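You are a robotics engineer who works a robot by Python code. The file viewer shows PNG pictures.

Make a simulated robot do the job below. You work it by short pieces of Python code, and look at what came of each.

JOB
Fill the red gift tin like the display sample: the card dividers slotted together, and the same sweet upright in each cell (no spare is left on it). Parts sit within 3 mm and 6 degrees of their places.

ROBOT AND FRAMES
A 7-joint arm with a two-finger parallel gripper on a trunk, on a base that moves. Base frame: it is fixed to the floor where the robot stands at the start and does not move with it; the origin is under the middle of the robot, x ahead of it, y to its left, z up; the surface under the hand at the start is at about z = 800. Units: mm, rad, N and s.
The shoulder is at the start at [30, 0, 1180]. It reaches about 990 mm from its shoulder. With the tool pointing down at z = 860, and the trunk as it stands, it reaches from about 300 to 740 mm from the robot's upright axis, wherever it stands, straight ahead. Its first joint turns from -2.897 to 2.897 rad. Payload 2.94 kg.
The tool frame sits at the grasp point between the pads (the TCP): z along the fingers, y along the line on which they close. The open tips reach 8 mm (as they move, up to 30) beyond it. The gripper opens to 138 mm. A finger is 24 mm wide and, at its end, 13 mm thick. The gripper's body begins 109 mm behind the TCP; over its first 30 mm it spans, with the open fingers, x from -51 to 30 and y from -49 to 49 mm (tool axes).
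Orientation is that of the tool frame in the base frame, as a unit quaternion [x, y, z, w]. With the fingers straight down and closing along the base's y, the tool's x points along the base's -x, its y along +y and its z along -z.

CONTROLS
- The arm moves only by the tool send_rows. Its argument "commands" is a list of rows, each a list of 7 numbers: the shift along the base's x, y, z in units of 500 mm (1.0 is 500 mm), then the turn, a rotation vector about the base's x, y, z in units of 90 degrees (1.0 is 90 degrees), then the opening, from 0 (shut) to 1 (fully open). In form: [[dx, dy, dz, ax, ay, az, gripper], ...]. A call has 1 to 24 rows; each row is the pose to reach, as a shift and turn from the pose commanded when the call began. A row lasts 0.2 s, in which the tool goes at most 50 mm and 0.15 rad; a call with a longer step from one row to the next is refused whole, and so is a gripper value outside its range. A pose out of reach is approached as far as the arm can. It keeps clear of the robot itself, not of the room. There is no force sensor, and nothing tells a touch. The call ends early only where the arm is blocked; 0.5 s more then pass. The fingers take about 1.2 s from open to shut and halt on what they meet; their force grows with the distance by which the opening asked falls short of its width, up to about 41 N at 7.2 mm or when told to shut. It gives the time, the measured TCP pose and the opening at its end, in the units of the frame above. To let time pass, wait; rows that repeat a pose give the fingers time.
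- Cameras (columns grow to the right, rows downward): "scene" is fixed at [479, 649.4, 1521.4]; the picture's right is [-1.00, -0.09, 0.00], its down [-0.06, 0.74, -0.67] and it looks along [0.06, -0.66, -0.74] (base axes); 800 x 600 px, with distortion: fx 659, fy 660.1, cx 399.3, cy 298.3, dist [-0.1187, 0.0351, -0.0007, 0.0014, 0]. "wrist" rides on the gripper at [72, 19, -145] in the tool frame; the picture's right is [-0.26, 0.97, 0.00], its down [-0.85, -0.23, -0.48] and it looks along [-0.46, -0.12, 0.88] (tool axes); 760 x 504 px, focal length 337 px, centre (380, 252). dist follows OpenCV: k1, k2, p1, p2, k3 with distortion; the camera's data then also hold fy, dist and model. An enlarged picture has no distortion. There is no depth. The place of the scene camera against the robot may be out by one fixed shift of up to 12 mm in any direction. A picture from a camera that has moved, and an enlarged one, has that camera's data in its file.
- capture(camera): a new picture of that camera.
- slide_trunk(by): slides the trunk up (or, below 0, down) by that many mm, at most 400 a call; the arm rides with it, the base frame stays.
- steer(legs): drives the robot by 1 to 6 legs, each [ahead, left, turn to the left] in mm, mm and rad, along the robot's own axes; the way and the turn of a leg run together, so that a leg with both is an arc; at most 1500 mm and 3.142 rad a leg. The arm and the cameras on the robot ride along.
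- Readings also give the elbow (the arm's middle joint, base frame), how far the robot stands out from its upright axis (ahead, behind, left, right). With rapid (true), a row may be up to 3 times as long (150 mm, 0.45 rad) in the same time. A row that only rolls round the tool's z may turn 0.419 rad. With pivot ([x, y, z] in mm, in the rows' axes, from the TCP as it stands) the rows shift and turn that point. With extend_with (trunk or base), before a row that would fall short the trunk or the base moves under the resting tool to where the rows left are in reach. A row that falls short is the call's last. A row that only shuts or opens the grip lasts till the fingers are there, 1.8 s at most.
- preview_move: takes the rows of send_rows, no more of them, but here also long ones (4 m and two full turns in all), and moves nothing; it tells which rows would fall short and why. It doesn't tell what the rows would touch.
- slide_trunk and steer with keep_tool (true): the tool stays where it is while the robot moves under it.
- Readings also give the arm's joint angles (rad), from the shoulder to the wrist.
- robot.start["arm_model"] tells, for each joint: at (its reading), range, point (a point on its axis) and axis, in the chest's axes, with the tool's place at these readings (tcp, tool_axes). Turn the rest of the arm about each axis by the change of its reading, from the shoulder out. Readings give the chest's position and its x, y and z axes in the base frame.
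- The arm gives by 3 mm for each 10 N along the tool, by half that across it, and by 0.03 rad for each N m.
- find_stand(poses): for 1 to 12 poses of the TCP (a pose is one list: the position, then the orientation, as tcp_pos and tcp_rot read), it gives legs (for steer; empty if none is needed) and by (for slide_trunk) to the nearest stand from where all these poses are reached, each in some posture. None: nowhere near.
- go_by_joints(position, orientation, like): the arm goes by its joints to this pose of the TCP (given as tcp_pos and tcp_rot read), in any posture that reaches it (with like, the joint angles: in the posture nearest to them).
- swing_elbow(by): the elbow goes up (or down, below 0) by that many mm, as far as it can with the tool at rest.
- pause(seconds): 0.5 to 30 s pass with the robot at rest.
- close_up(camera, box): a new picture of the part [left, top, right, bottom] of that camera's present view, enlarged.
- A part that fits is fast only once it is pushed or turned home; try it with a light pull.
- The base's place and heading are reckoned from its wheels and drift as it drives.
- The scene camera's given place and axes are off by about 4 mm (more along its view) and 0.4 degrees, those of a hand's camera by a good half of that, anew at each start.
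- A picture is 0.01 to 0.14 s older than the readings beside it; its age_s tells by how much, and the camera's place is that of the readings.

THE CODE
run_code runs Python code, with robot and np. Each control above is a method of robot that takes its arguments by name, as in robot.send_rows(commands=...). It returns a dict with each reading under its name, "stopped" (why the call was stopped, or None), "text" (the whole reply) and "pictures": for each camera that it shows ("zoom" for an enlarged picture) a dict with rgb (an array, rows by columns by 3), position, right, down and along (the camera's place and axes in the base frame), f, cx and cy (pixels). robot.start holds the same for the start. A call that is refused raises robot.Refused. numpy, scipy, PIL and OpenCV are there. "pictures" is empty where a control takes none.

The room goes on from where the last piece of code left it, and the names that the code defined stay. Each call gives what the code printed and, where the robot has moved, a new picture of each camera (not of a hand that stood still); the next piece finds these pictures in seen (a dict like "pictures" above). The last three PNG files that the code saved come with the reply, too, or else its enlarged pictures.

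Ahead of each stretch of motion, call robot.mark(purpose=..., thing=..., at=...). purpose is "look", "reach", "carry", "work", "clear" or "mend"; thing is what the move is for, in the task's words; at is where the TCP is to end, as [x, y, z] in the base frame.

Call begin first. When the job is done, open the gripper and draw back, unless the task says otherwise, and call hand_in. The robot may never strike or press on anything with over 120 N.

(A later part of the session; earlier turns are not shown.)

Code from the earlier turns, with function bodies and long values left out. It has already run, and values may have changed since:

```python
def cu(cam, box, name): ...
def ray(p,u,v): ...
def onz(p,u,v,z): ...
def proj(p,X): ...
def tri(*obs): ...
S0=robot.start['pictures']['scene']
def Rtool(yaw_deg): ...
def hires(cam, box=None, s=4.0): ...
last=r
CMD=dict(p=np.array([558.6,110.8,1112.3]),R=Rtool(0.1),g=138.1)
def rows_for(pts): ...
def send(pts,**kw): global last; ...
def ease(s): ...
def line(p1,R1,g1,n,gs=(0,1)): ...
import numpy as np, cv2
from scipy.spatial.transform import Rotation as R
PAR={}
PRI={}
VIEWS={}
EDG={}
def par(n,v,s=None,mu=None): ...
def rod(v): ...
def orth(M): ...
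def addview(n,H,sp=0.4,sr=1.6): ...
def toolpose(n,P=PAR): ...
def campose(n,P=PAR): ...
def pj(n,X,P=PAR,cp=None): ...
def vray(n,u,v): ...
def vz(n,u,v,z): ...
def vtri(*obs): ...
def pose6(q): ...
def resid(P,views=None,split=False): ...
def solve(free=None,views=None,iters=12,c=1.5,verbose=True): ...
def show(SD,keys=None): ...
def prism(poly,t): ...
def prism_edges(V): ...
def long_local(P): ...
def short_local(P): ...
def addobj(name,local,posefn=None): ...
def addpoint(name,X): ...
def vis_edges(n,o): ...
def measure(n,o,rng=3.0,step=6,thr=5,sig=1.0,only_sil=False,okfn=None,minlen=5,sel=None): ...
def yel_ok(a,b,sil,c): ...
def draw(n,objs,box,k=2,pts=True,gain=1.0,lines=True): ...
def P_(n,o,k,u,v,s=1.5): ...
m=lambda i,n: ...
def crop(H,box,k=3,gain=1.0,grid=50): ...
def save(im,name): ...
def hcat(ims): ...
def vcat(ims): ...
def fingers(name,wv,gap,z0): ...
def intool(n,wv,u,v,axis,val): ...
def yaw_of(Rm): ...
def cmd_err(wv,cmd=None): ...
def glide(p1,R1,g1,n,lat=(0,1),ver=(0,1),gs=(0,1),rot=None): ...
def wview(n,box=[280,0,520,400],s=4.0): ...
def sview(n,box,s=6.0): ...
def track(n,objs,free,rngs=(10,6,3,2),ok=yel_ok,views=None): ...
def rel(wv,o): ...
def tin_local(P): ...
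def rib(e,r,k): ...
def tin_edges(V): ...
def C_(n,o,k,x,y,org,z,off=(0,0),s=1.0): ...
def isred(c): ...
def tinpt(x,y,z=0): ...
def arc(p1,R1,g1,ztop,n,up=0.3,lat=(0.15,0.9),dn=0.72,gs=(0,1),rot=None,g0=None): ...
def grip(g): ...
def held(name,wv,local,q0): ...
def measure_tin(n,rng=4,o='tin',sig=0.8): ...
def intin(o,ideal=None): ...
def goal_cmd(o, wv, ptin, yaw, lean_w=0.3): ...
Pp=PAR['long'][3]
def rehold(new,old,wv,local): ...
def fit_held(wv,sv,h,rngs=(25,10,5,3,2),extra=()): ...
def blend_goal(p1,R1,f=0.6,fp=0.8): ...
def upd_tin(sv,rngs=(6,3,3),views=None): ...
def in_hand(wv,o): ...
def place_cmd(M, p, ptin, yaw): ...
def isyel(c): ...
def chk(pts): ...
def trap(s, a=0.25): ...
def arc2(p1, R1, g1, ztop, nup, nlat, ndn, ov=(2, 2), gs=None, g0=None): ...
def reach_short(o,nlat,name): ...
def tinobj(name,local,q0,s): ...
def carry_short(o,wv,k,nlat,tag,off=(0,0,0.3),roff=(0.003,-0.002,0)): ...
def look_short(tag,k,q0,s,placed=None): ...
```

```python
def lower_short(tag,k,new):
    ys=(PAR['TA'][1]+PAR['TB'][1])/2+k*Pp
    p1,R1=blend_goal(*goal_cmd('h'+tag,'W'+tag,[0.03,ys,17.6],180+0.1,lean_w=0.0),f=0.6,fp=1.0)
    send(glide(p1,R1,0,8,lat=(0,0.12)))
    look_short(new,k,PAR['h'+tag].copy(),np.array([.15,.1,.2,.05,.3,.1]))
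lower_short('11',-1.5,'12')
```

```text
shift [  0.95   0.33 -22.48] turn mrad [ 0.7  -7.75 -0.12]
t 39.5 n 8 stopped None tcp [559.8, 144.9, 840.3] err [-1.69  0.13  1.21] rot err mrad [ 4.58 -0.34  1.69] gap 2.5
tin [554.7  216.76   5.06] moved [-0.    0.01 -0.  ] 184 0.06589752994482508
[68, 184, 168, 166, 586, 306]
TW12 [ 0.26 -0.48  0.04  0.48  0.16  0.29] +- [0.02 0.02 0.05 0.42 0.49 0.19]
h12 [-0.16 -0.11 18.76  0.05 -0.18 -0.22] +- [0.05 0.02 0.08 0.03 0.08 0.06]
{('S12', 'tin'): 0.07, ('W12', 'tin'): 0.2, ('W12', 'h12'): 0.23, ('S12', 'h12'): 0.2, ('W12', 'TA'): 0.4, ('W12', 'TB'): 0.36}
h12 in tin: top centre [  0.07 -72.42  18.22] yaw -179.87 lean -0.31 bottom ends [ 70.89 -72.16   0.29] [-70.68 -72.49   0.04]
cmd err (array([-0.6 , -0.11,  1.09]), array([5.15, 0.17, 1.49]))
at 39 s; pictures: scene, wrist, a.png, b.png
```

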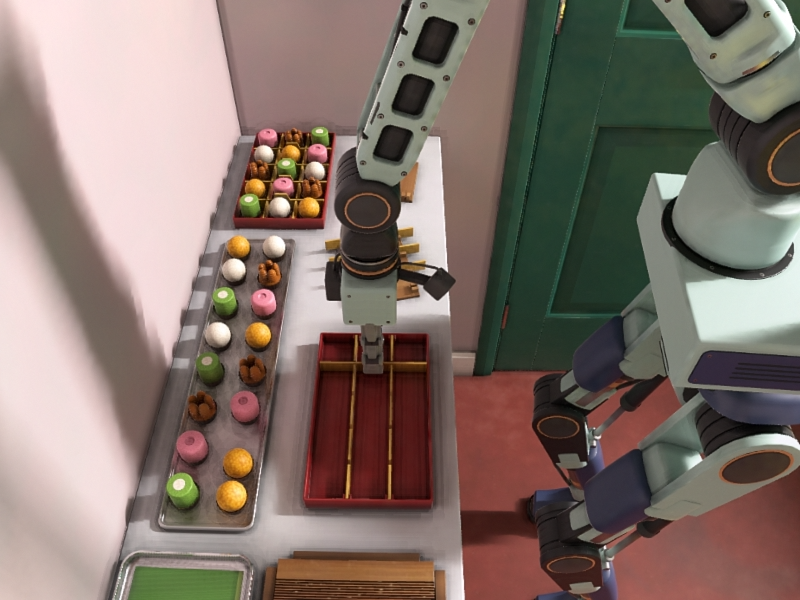

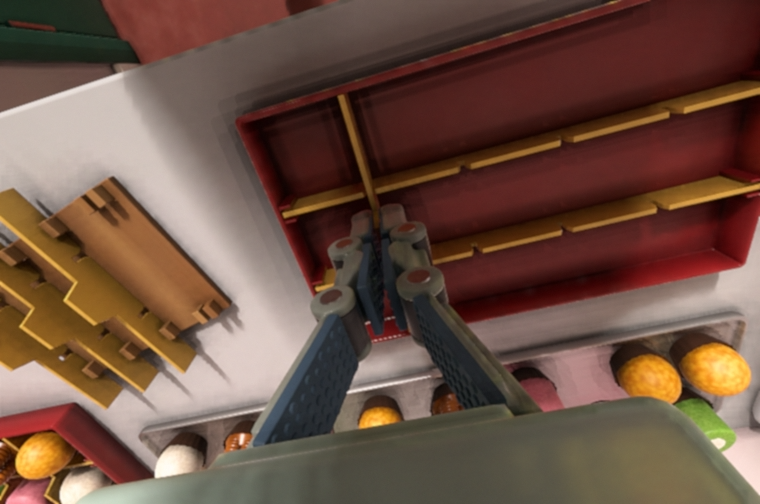

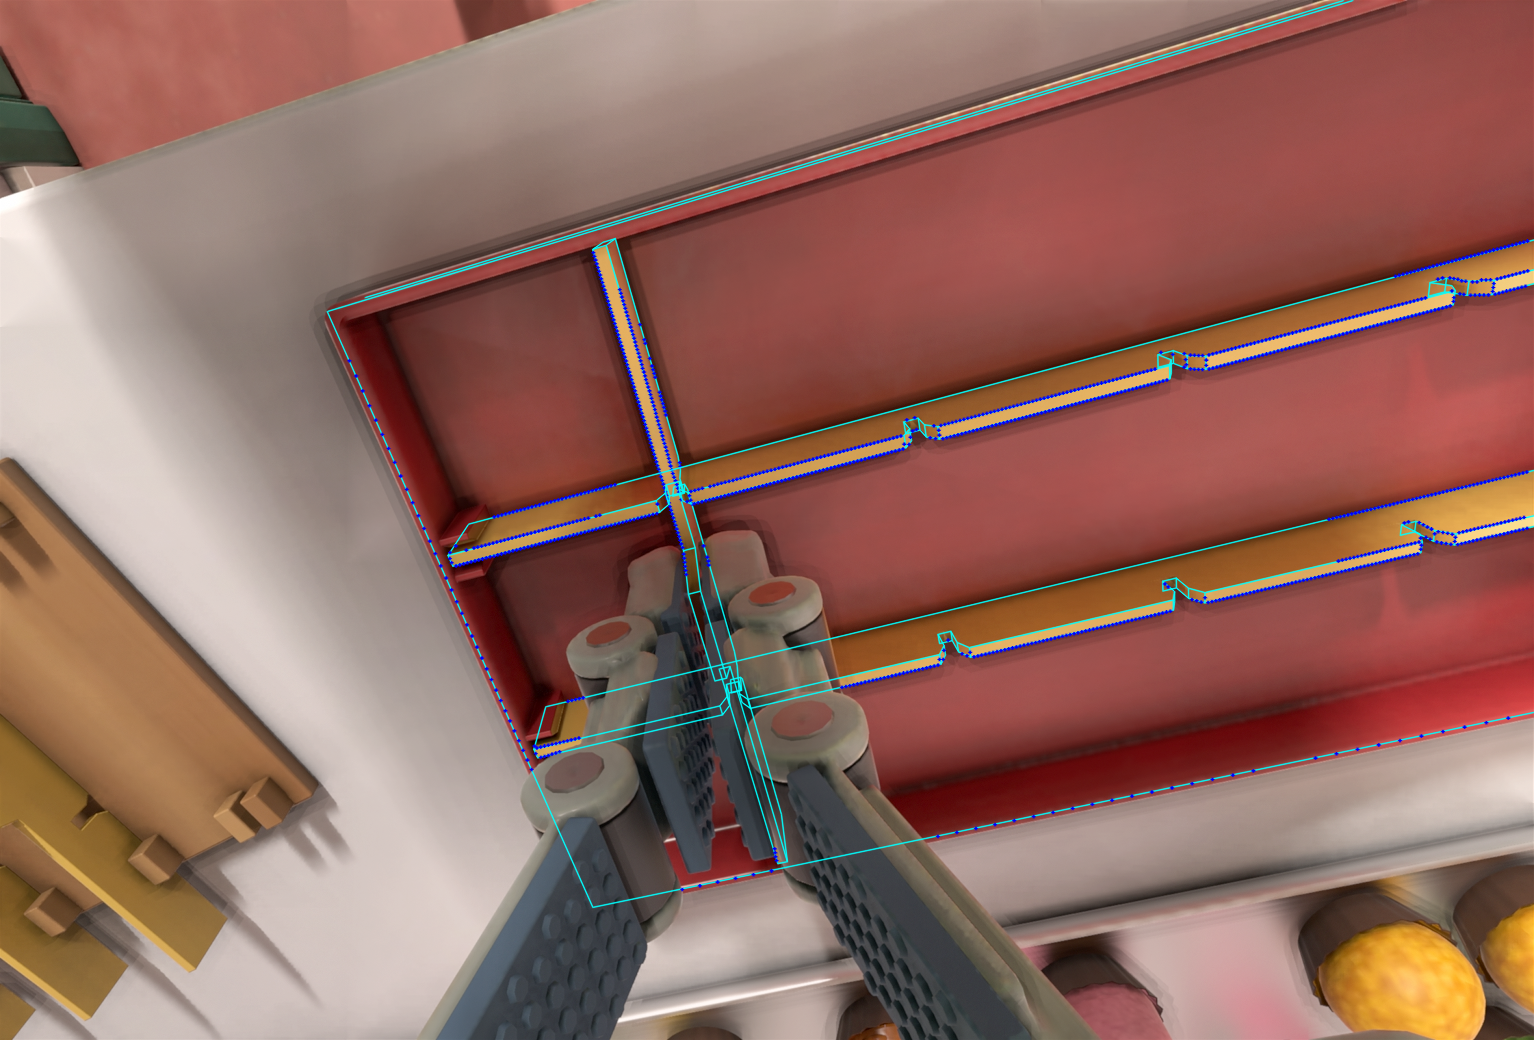

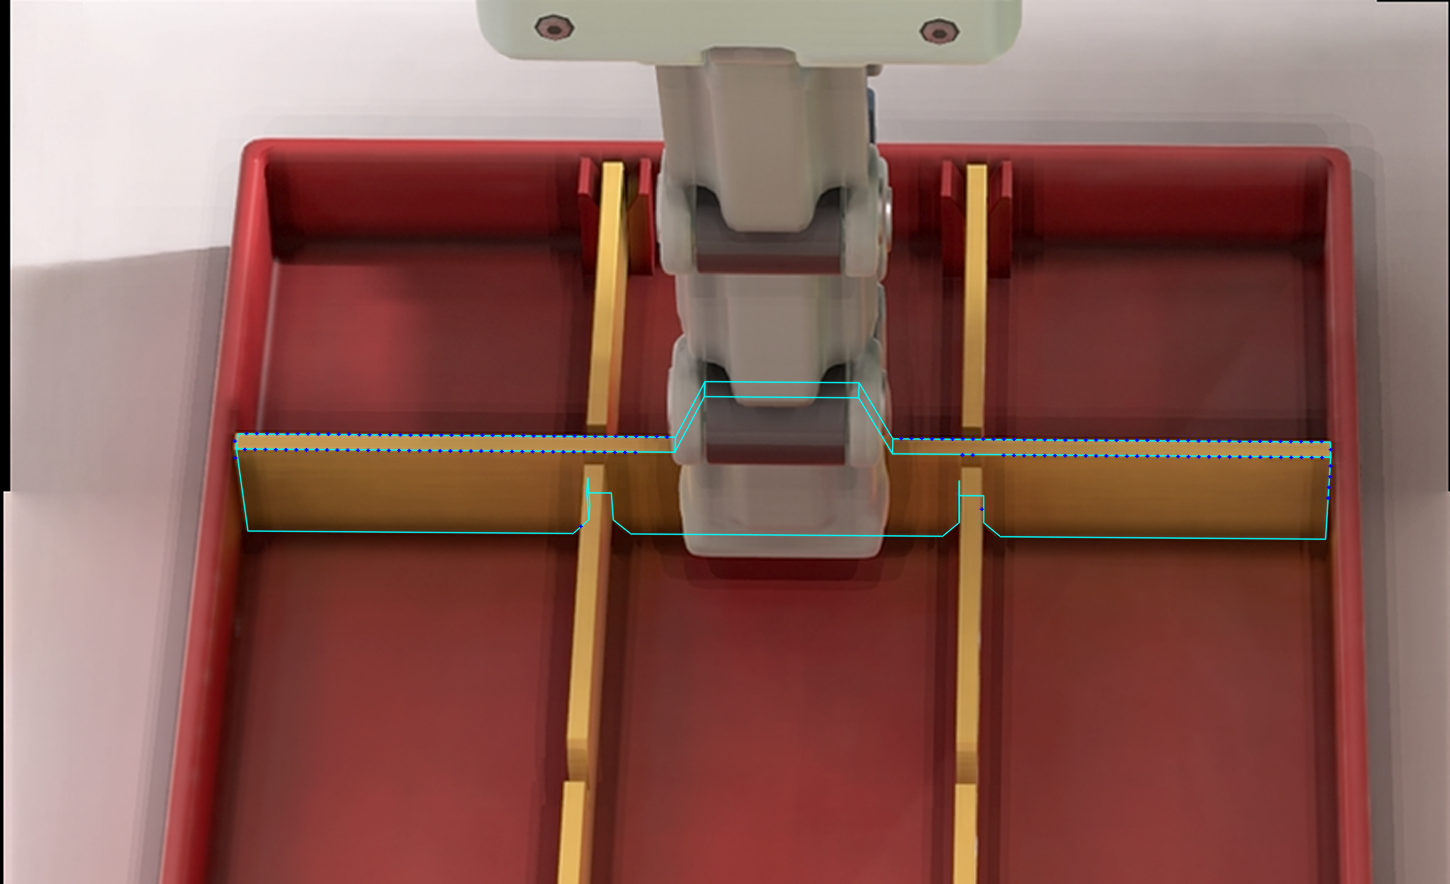

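```python
def reach_short(o,nlat,name):
    q=PAR[o]; tgt=np.array([q[0],q[1],q[2]+19.0])-[-0.4,0.2,0.2]; Rg=Rtool(q[3])
    robot.mark(purpose='clear',thing='card divider',at=[float(a) for a in CMD['p']+[0,0,45]])
    send(grip(14))
    pts=arc2(tgt,Rg,14,886,4,nlat,5,ov=(1,2)); chk(pts)
    robot.mark(purpose='reach',thing='short card divider',at=[float(a) for a in tgt])
    send(pts)
    wview(name,[130,0,520,400]); PRI['T'+name]=(np.zeros(6),np.array([1,1,1,2,2,2.]))
    SD=track(name,['D%d'%i for i in range(int(o[1])+1)],['T'+name],rngs=(12,6,3,2)); show(SD)
    print(cmd_err(name)); rel(name,o)
    save(draw(name,['D%d'%i for i in range(int(o[1])+1)],[0,0,2000,1600],0.7),'a.png')
def survey(sv,shorts):
    sview(sv,[298,325,438,515],6.0); upd_tin(sv)
    for o,k in shorts:
        if o not in PAR: tinobj(o,short_local,[0,k*Pp,18.07,0,0,0],[1,1,0.5,1,2,0.3])
    objs=['TA','TB']+[o for o,k in shorts]
    track(sv,objs,objs,rngs=(5,3,2))
    for o in objs: intin(o)
    save(draw(sv,objs,[0,0,900,1200],1.2),'b.png')
reach_short('D2',8,'W13'); survey('S13',[('E0',-1.5)])
```

```text
t 40.0 n 1 stopped None tcp [559.8, 144.9, 840.3] err [-1.69  0.13  1.21] rot err mrad [ 4.58 -0.34  1.69] gap 14.1
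max step 29.0 mm 0.040 rad 14
t 43.1 n 14 stopped None tcp [572.8, -29.5, 841.6] err [ 0.12 -0.91 -0.14] rot err mrad [ 0.   -0.   -2.16] gap 14.1
iters 3 n 817 med 0.2925710705603162
[355, 182, 280]
TW13 [0.22 0.52 0.86 0.24 1.08 0.74] +- [0.03 0.01 0.06 0.55 0.68 0.25]
(array([-0.5 , -0.52,  0.85]), array([ 0.2 ,  1.52, -3.02]))
D2 in tool: pos [-0.36  0.64 19.65] yaw deg -0.17 pitch 0.06 lean 0.10
tin [554.71 216.76   5.07] moved [0.02 0.01 0.01] 193 0.06930010174602456
iters 3 n 900 med 0.13493492955146746
[145, 342, 220]
TA in tin: top centre [-24.22   0.24  18.14] yaw 90.01 lean -0.07 bottom ends [ -24.18 -118.99    0.23] [-24.23 119.42  -0.08]
TB in tin: top centre [24.34  0.35 18.14] yaw 90.10 lean 0.01 bottom ends [  24.55 -118.87    0.15] [ 24.13 119.55  -0.01]
E0 in tin: top centre [  0.01 -71.8   18.65] yaw 0.13 lean -0.03 bottom ends [-70.77 -71.96   0.55] [ 70.8  -71.65   0.62]
at 43 s; pictures: scene, wrist, a.png, b.png
```

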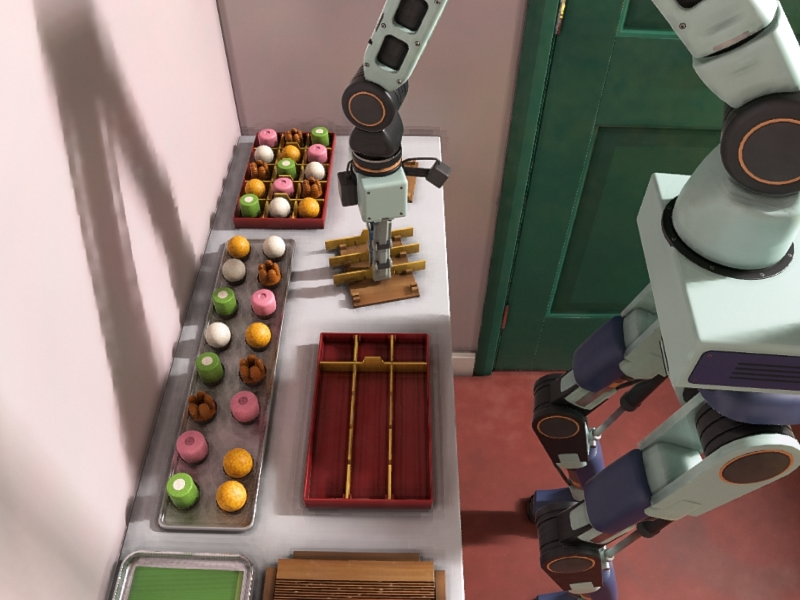

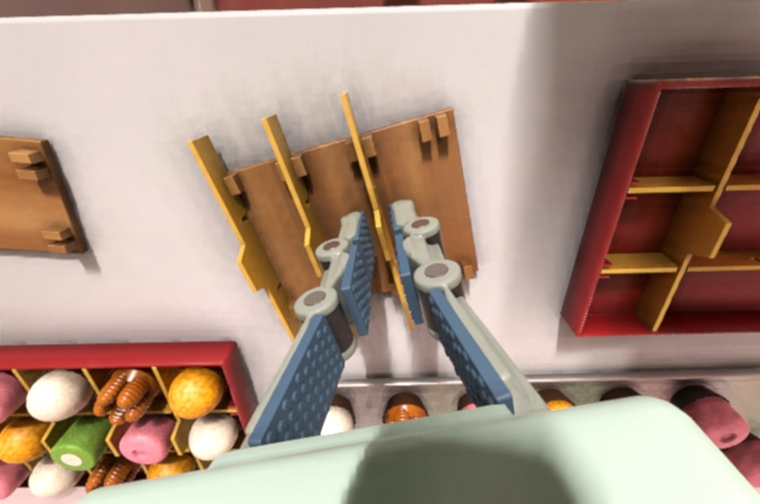

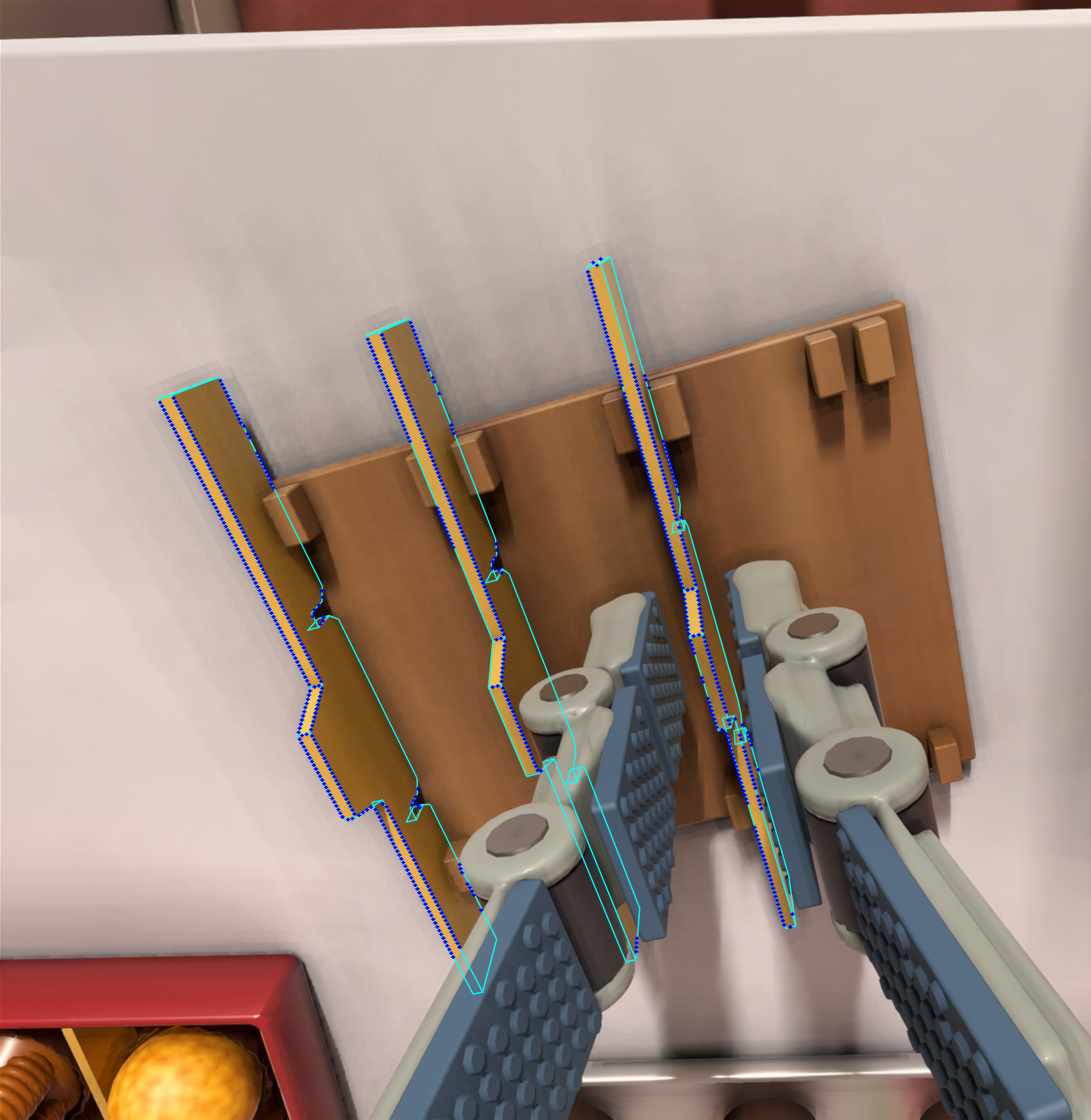

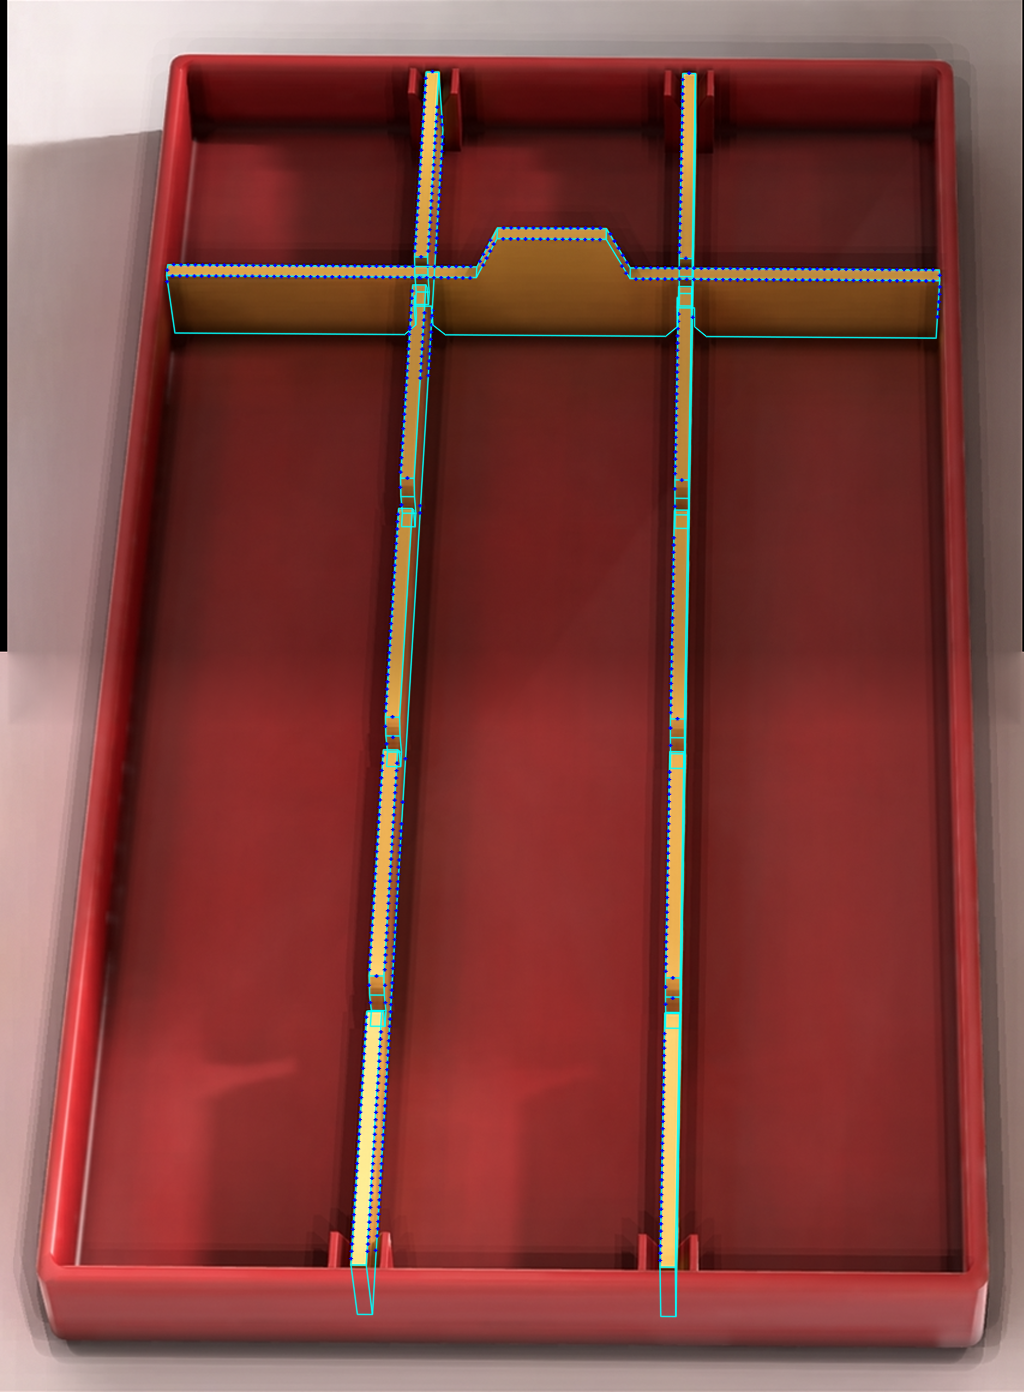

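```python
def carry_short(o,wv,k,nlat,tag,off=(-0.45,-0.2,0.4),roff=(0.003,0.002,0)):
    M,p=in_hand(wv,o); u=M[:,0]*np.sign(M[0,0]); pitch=np.degrees(np.arcsin(u[2]))
    ys=(PAR['TA'][1]+PAR['TB'][1])/2+k*Pp
    tcp,Rp=place_cmd(M,p+[0.3,0,-0.4],[0.0,ys,18+21.5],0); tcp=tcp-np.array(off); Rp=R.from_rotvec(-np.array(roff))*Rp
    robot.mark(purpose='reach',thing='short card divider',at=[float(a) for a in CMD['p']])
    dy=p[1]+0.15
    if abs(dy)>0.4:
        pc=CMD['p']+CMD['R'].apply([0,dy,0]); send([(pc,CMD['R'],7),(pc,CMD['R'],0)])
    else: send(grip(0))
    assert last['finger_gap']<3.2
    robot.mark(purpose='carry',thing='short card divider',at=[float(a) for a in tcp-[0,0,21.5]])
    pts=arc2(tcp,Rp,0,889,5,nlat,4,ov=(2,1),g0=0); chk(pts); send(pts)
    look_short(tag,k,[p[0]+0.3,-0.15,p[2]-0.4,0,-0.3,pitch],np.array([.25,.2,.25,.1,.3,.1]))
carry_short('D2','W13',-0.5,8,'14')
```

```text
t 44.3 n 2 stopped None tcp [571.0, -28.4, 842.7] err [-1.43 -0.56  0.96] rot err mrad [ 0.   -0.   -2.16] gap 2.3
max step 36.9 mm 0.040 rad 14
t 47.5 n 14 stopped None tcp [557.8, 194.2, 862.0] err [0.58 0.92 0.45] rot err mrad [ 7.17 -0.81 -4.41] gap 2.3
tin [554.69 216.9    5.06] moved [-0.02  0.13 -0.01] 136 0.053086303418383066
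[126, 136, 246, 273, 551, 389]
TW14 [-1.05 -0.36  1.25 -1.4  -1.2   1.4 ] +- [0.03 0.03 0.03 0.4  0.53 0.18]
h14 [ 0.03 -0.03 18.78  0.06 -0.22 -0.05] +- [0.03 0.02 0.07 0.03 0.07 0.06]
{('S14', 'tin'): 0.05, ('W14', 'tin'): 0.19, ('W14', 'h14'): 0.25, ('S14', 'h14'): 0.16, ('W14', 'TA'): 0.36, ('W14', 'TB'): 0.34}
h14 in tin: top centre [  0.55 -23.13  40.86] yaw 179.83 lean -0.30 bottom ends [ 71.39 -23.24  23.03] [-70.18 -22.83  22.56]
cmd err (array([0.01, 0.61, 1.28]), array([ 4.87, -3.06, -4.05]))
at 48 s; pictures: scene, wrist, a.png, b.png
```

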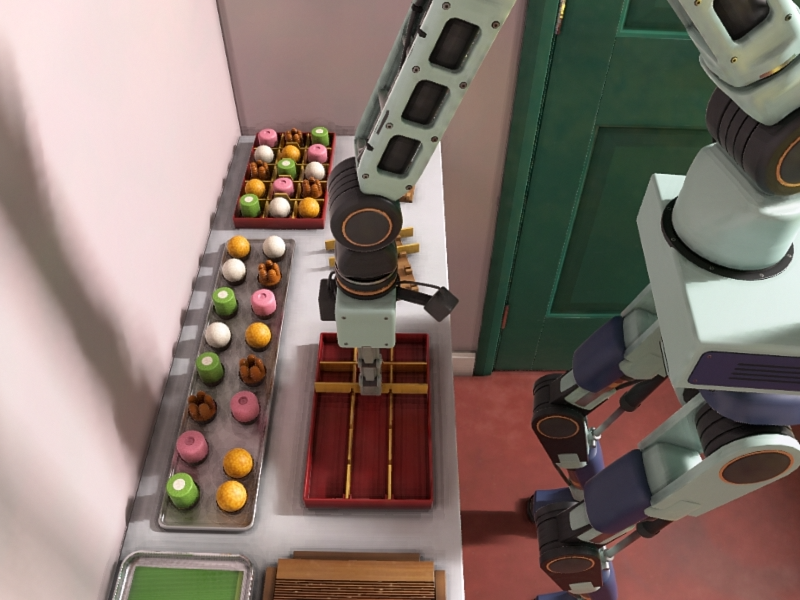

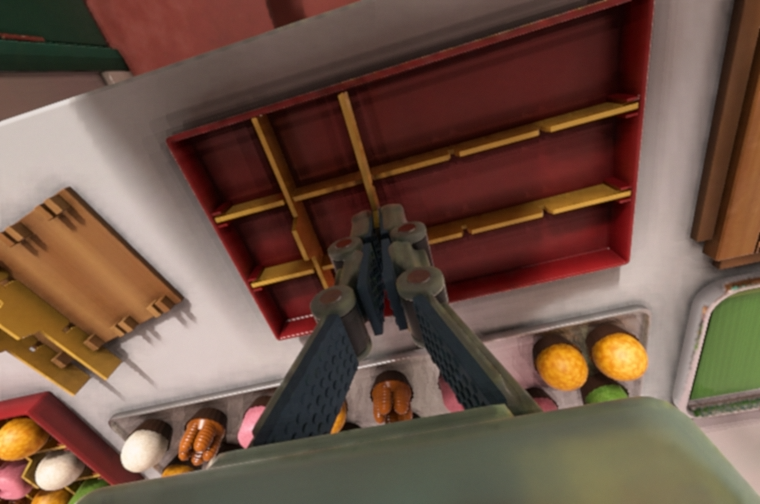

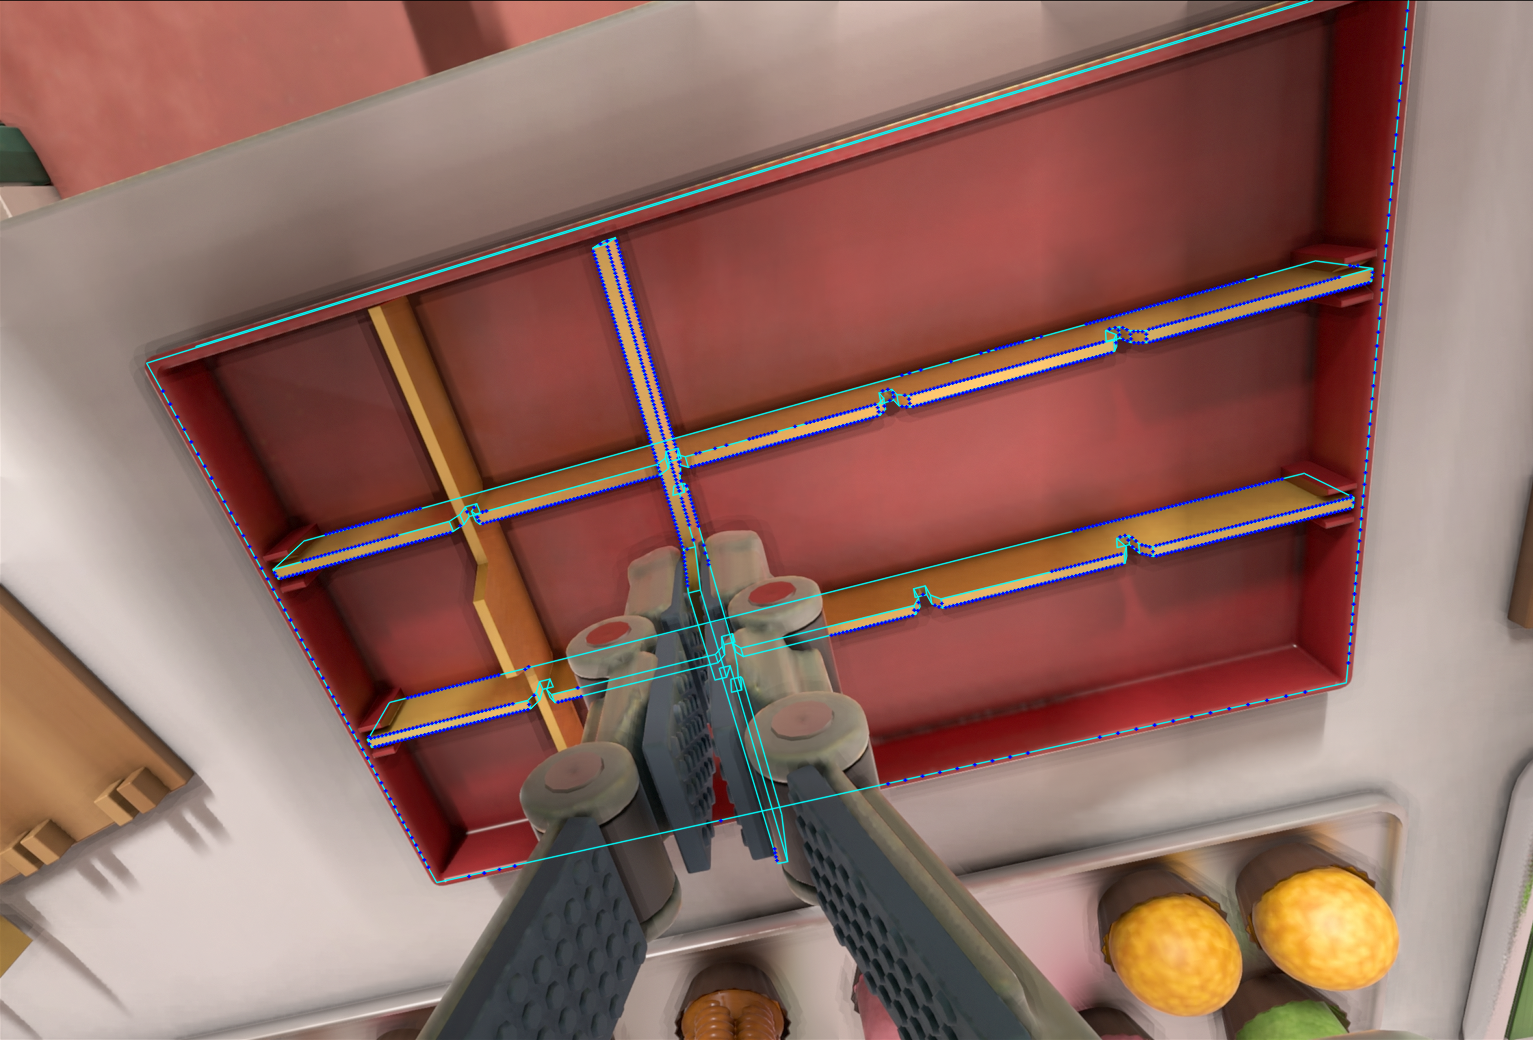

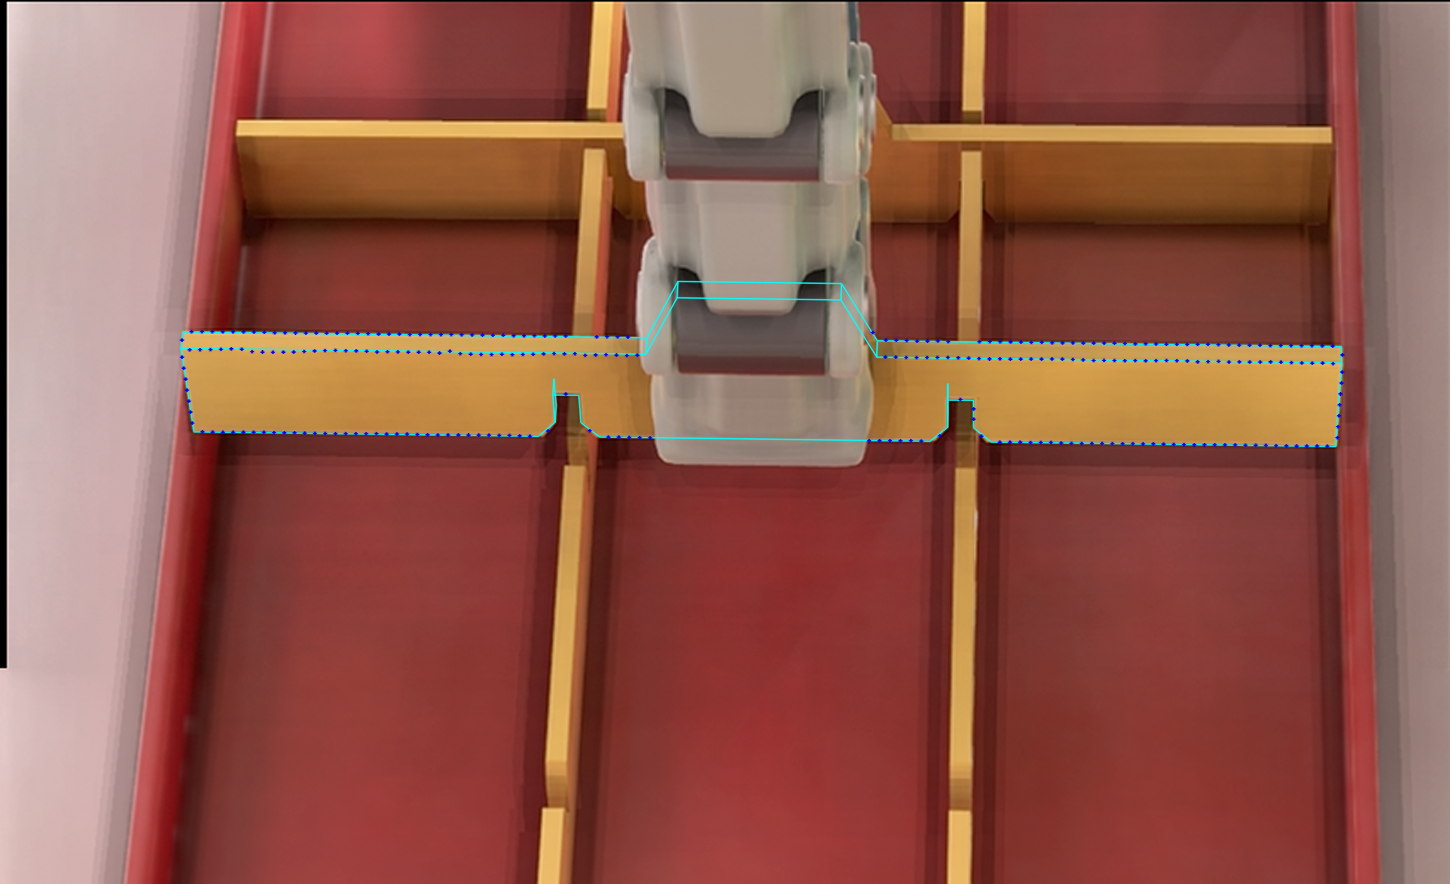

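```python
def lower_short(tag,k,new,mean=(-0.4,-0.05,0.6)):
    ys=(PAR['TA'][1]+PAR['TB'][1])/2+k*Pp
    p1,R1=blend_goal(*goal_cmd('h'+tag,'W'+tag,[0.03,ys,17.65],180+0.1,lean_w=0.0),f=0.55,fp=1.0)
    e,_=cmd_err('W'+tag,VIEWS['W'+tag]['cmd']); p1=p1+0.45*(e-np.array(mean))
    send(glide(p1,R1,0,8,lat=(0,0.12)))
    look_short(new,k,PAR['h'+tag].copy(),np.array([.15,.1,.2,.05,.3,.1]))
lower_short('14',-0.5,'15')
```

```text
shift [ -0.38  -0.9  -23.21] turn mrad [-0.3   3.32  4.65]
t 49.5 n 8 stopped None tcp [556.5, 192.9, 842.3] err [-0.53  0.22  3.65] rot err mrad [ 0.53 15.09  2.99] gap 2.3
tin [554.74 216.9    5.06] moved [0.05 0.01 0.  ] 137 0.05347778881334156
[52, 137, 188, 215, 639, 432]
TW15 [ -0.47   0.25   1.55  -0.31 -17.32  -2.09] +- [0.02 0.03 0.03 0.39 0.6  0.18]
h15 [-0.53 -0.3  18.77 -0.41 -0.39  1.73] +- [0.05 0.03 0.08 0.03 0.08 0.07]
{('S15', 'tin'): 0.05, ('W15', 'tin'): 1.08, ('W15', 'h15'): 0.19, ('S15', 'h15'): 0.97, ('W15', 'TA'): 0.4, ('W15', 'TB'): 0.52}
h15 in tin: top centre [ -0.17 -24.02  22.  ] yaw 179.70 lean -0.14 bottom ends [ 71.15 -24.35   6.19] [-70.35 -23.61   1.7 ]
cmd err (array([-0.93,  0.61,  5.32]), array([-0.86, -2.75, -0.82]))
at 50 s; pictures: scene, wrist, a.png, b.png
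```

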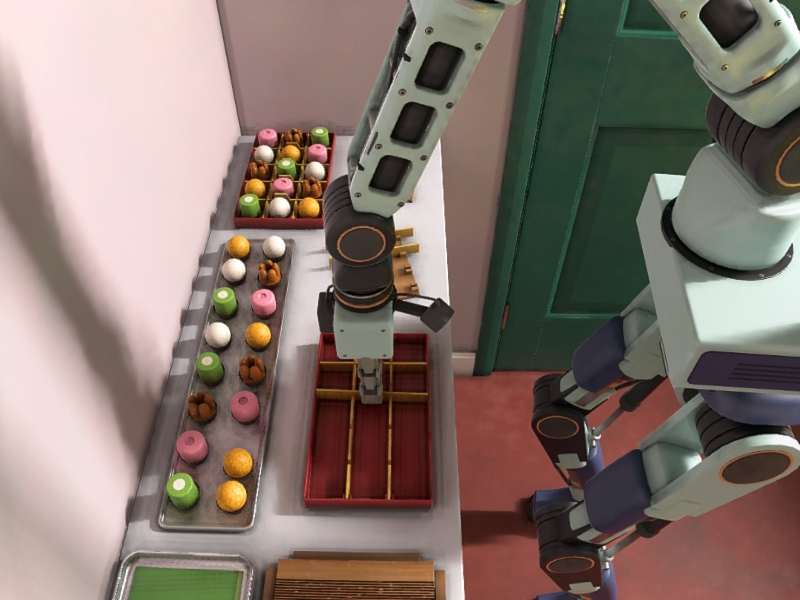

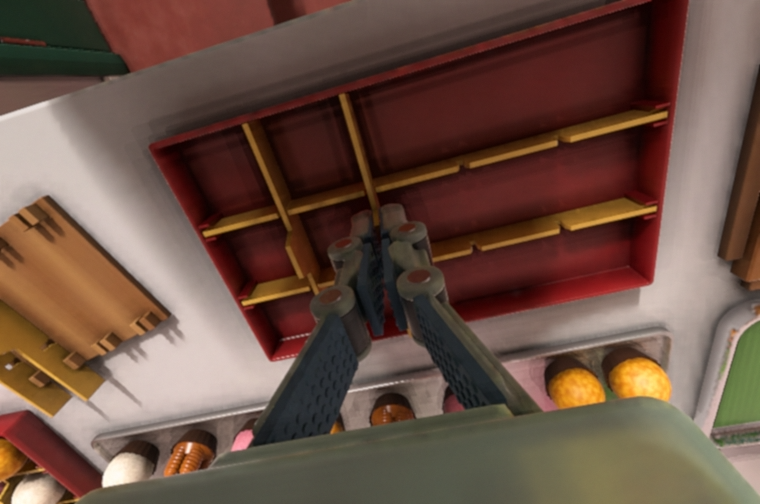

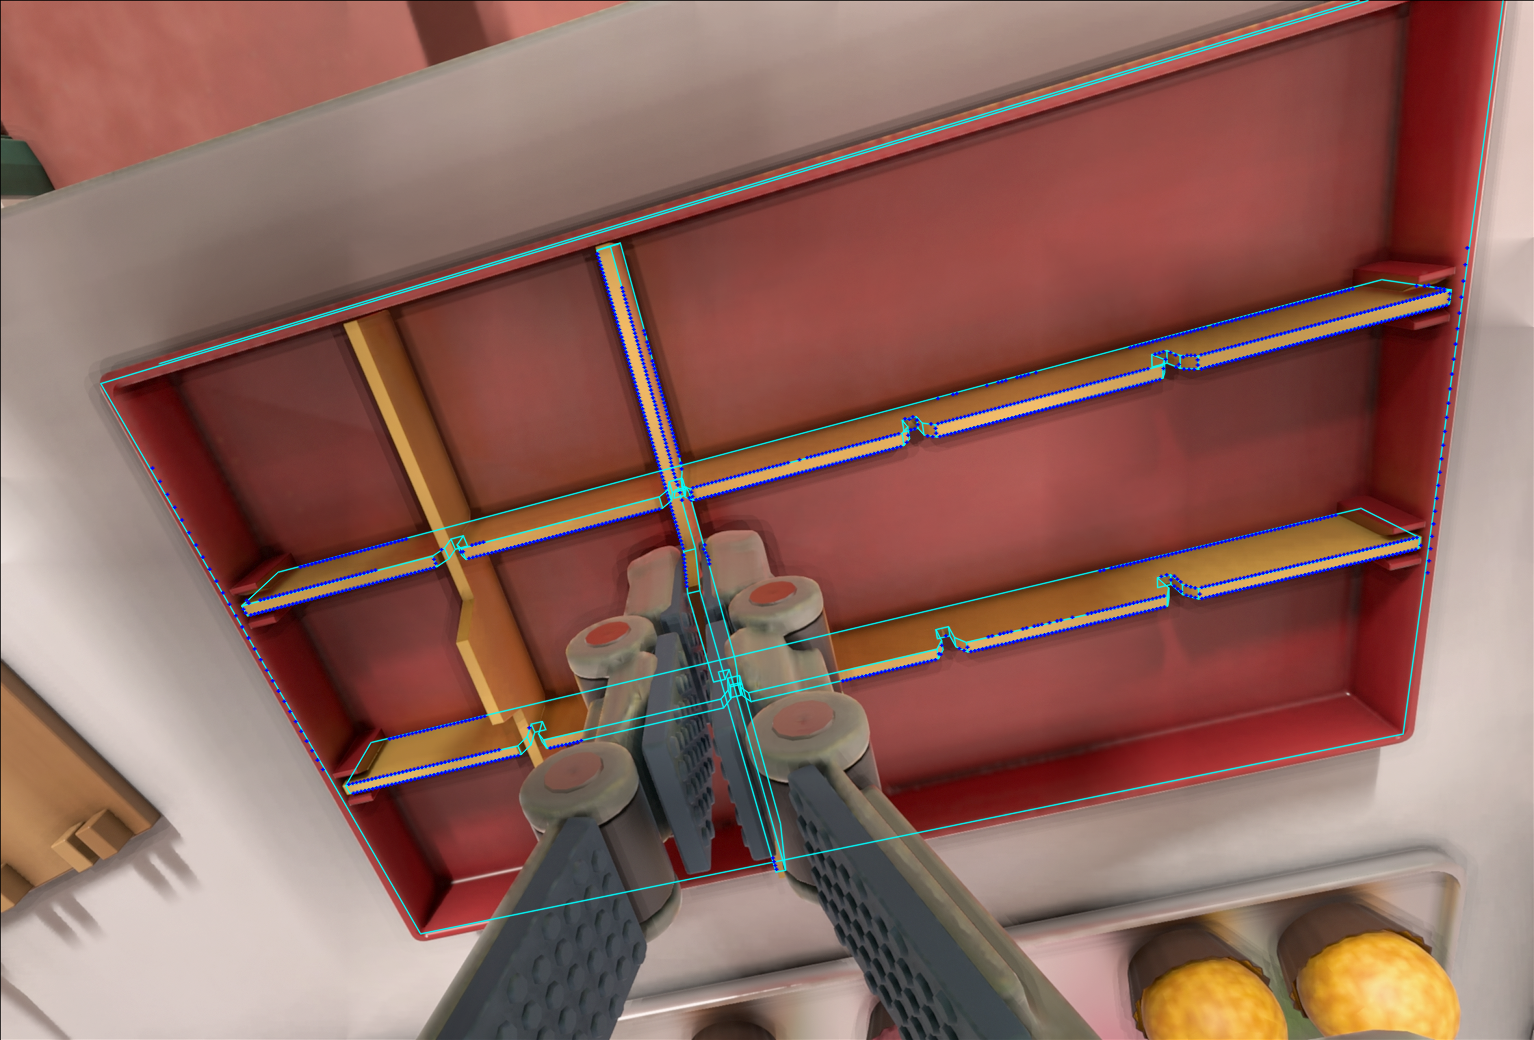

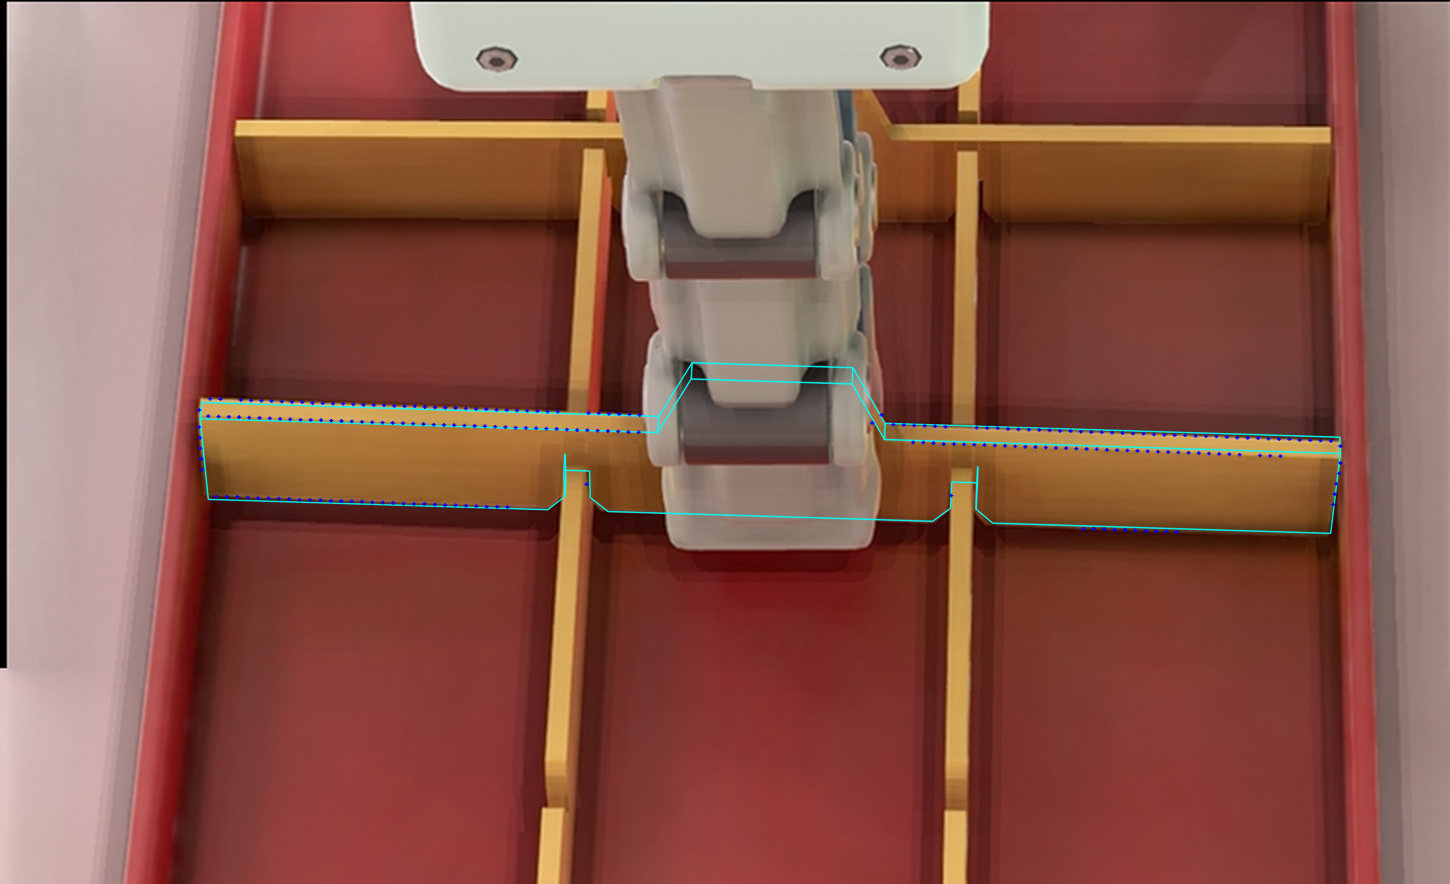

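```python
PAR['TW15'][:]=0; PRI['TW15']=(np.zeros(6),np.array([1.5,1.5,1,3,3,3.]))
PRI['h15']=(PAR['h15'].copy(),np.array([1,.3,1,.5,.5,2]))
for k in [k for k in EDG if k[0] in('W15','S15')]: EDG.pop(k)
for rg in (25,12,6,4,3,2,2):
    c=[measure_tin('W15',max(rg,3)),measure_tin('S15',3)]
    if rg<12:
        for n in ('W15','S15'):
            c+=[measure(n,o,rg,okfn=yel_ok,sig=0.6,only_sil=rg>3) for o in ('h15','TA','TB')]
    SD=solve(free=['TW15']+(['h15','TA','TB'] if rg<12 else []),views=['W15','S15'],c=max(1.5,rg/1.5),iters=5,verbose=False)
print(c); show(SD); print({k[1:]:round(float(np.median(np.abs(v))),2) for k,v in resid(PAR,views=['W15','S15'],split=True).items() if k[0]=='e'})
for o in ('h15','TA','TB'): intin(o)
print(cmd_err('W15'))
H=VIEWS['S15']['H']
save(vcat([hcat([crop(H,[300,220,400,330],7,1.4),crop(H,[510,230,610,340],7,1.4)]),hcat([crop(H,[90,210,190,320],7,1.4),crop(H,[730,230,830,340],7,1.4)])]),'a.png')
save(crop(VIEWS['W15']['H'],[900,620,1200,900],5,1.3),'b.png')
```

```text
[125, 137, 195, 638, 442, 218, 123, 233]
TW15 [ 0.44  0.31  1.24 -0.88  1.84 -1.59] +- [0.03 0.06 0.05 0.61 0.71 0.27]
h15 [ 0.12 -0.12 18.31  0.03 -0.3   4.24] +- [0.03 0.02 0.08 0.03 0.07 0.08]
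TA [-23.76   0.25  18.2   90.     0.24   0.08] +- [0.02 0.05 0.05 0.02 0.11 0.04]
TB [24.34  0.29 18.18 90.12  0.08  0.04] +- [0.02 0.05 0.06 0.02 0.11 0.04]
{('W15', 'tin'): 0.12, ('S15', 'tin'): 0.05, ('W15', 'h15'): 0.23, ('W15', 'TA'): 0.37, ('W15', 'TB'): 0.36, ('S15', 'h15'): 0.18, ('S15', 'TA'): 0.07, ('S15', 'TB'): 0.21}
h15 in tin: top centre [ -0.26 -23.83  22.16] yaw -179.82 lean -0.12 bottom ends [ 71.43 -23.57   8.12] [-69.91 -24.01   0.13]
TA in tin: top centre [-23.76   0.25  18.2 ] yaw 90.00 lean 0.24 bottom ends [ -23.83 -118.99    0.29] [-23.83 119.43  -0.03]
TB in tin: top centre [24.34  0.29 18.18] yaw 90.12 lean 0.08 bottom ends [  24.56 -118.93    0.2 ] [ 24.06 119.48   0.03]
(array([-0.02,  0.67,  5.01]), array([-1.42, 16.41, -0.32]))
at 50 s; pictures: a.png, b.png
```

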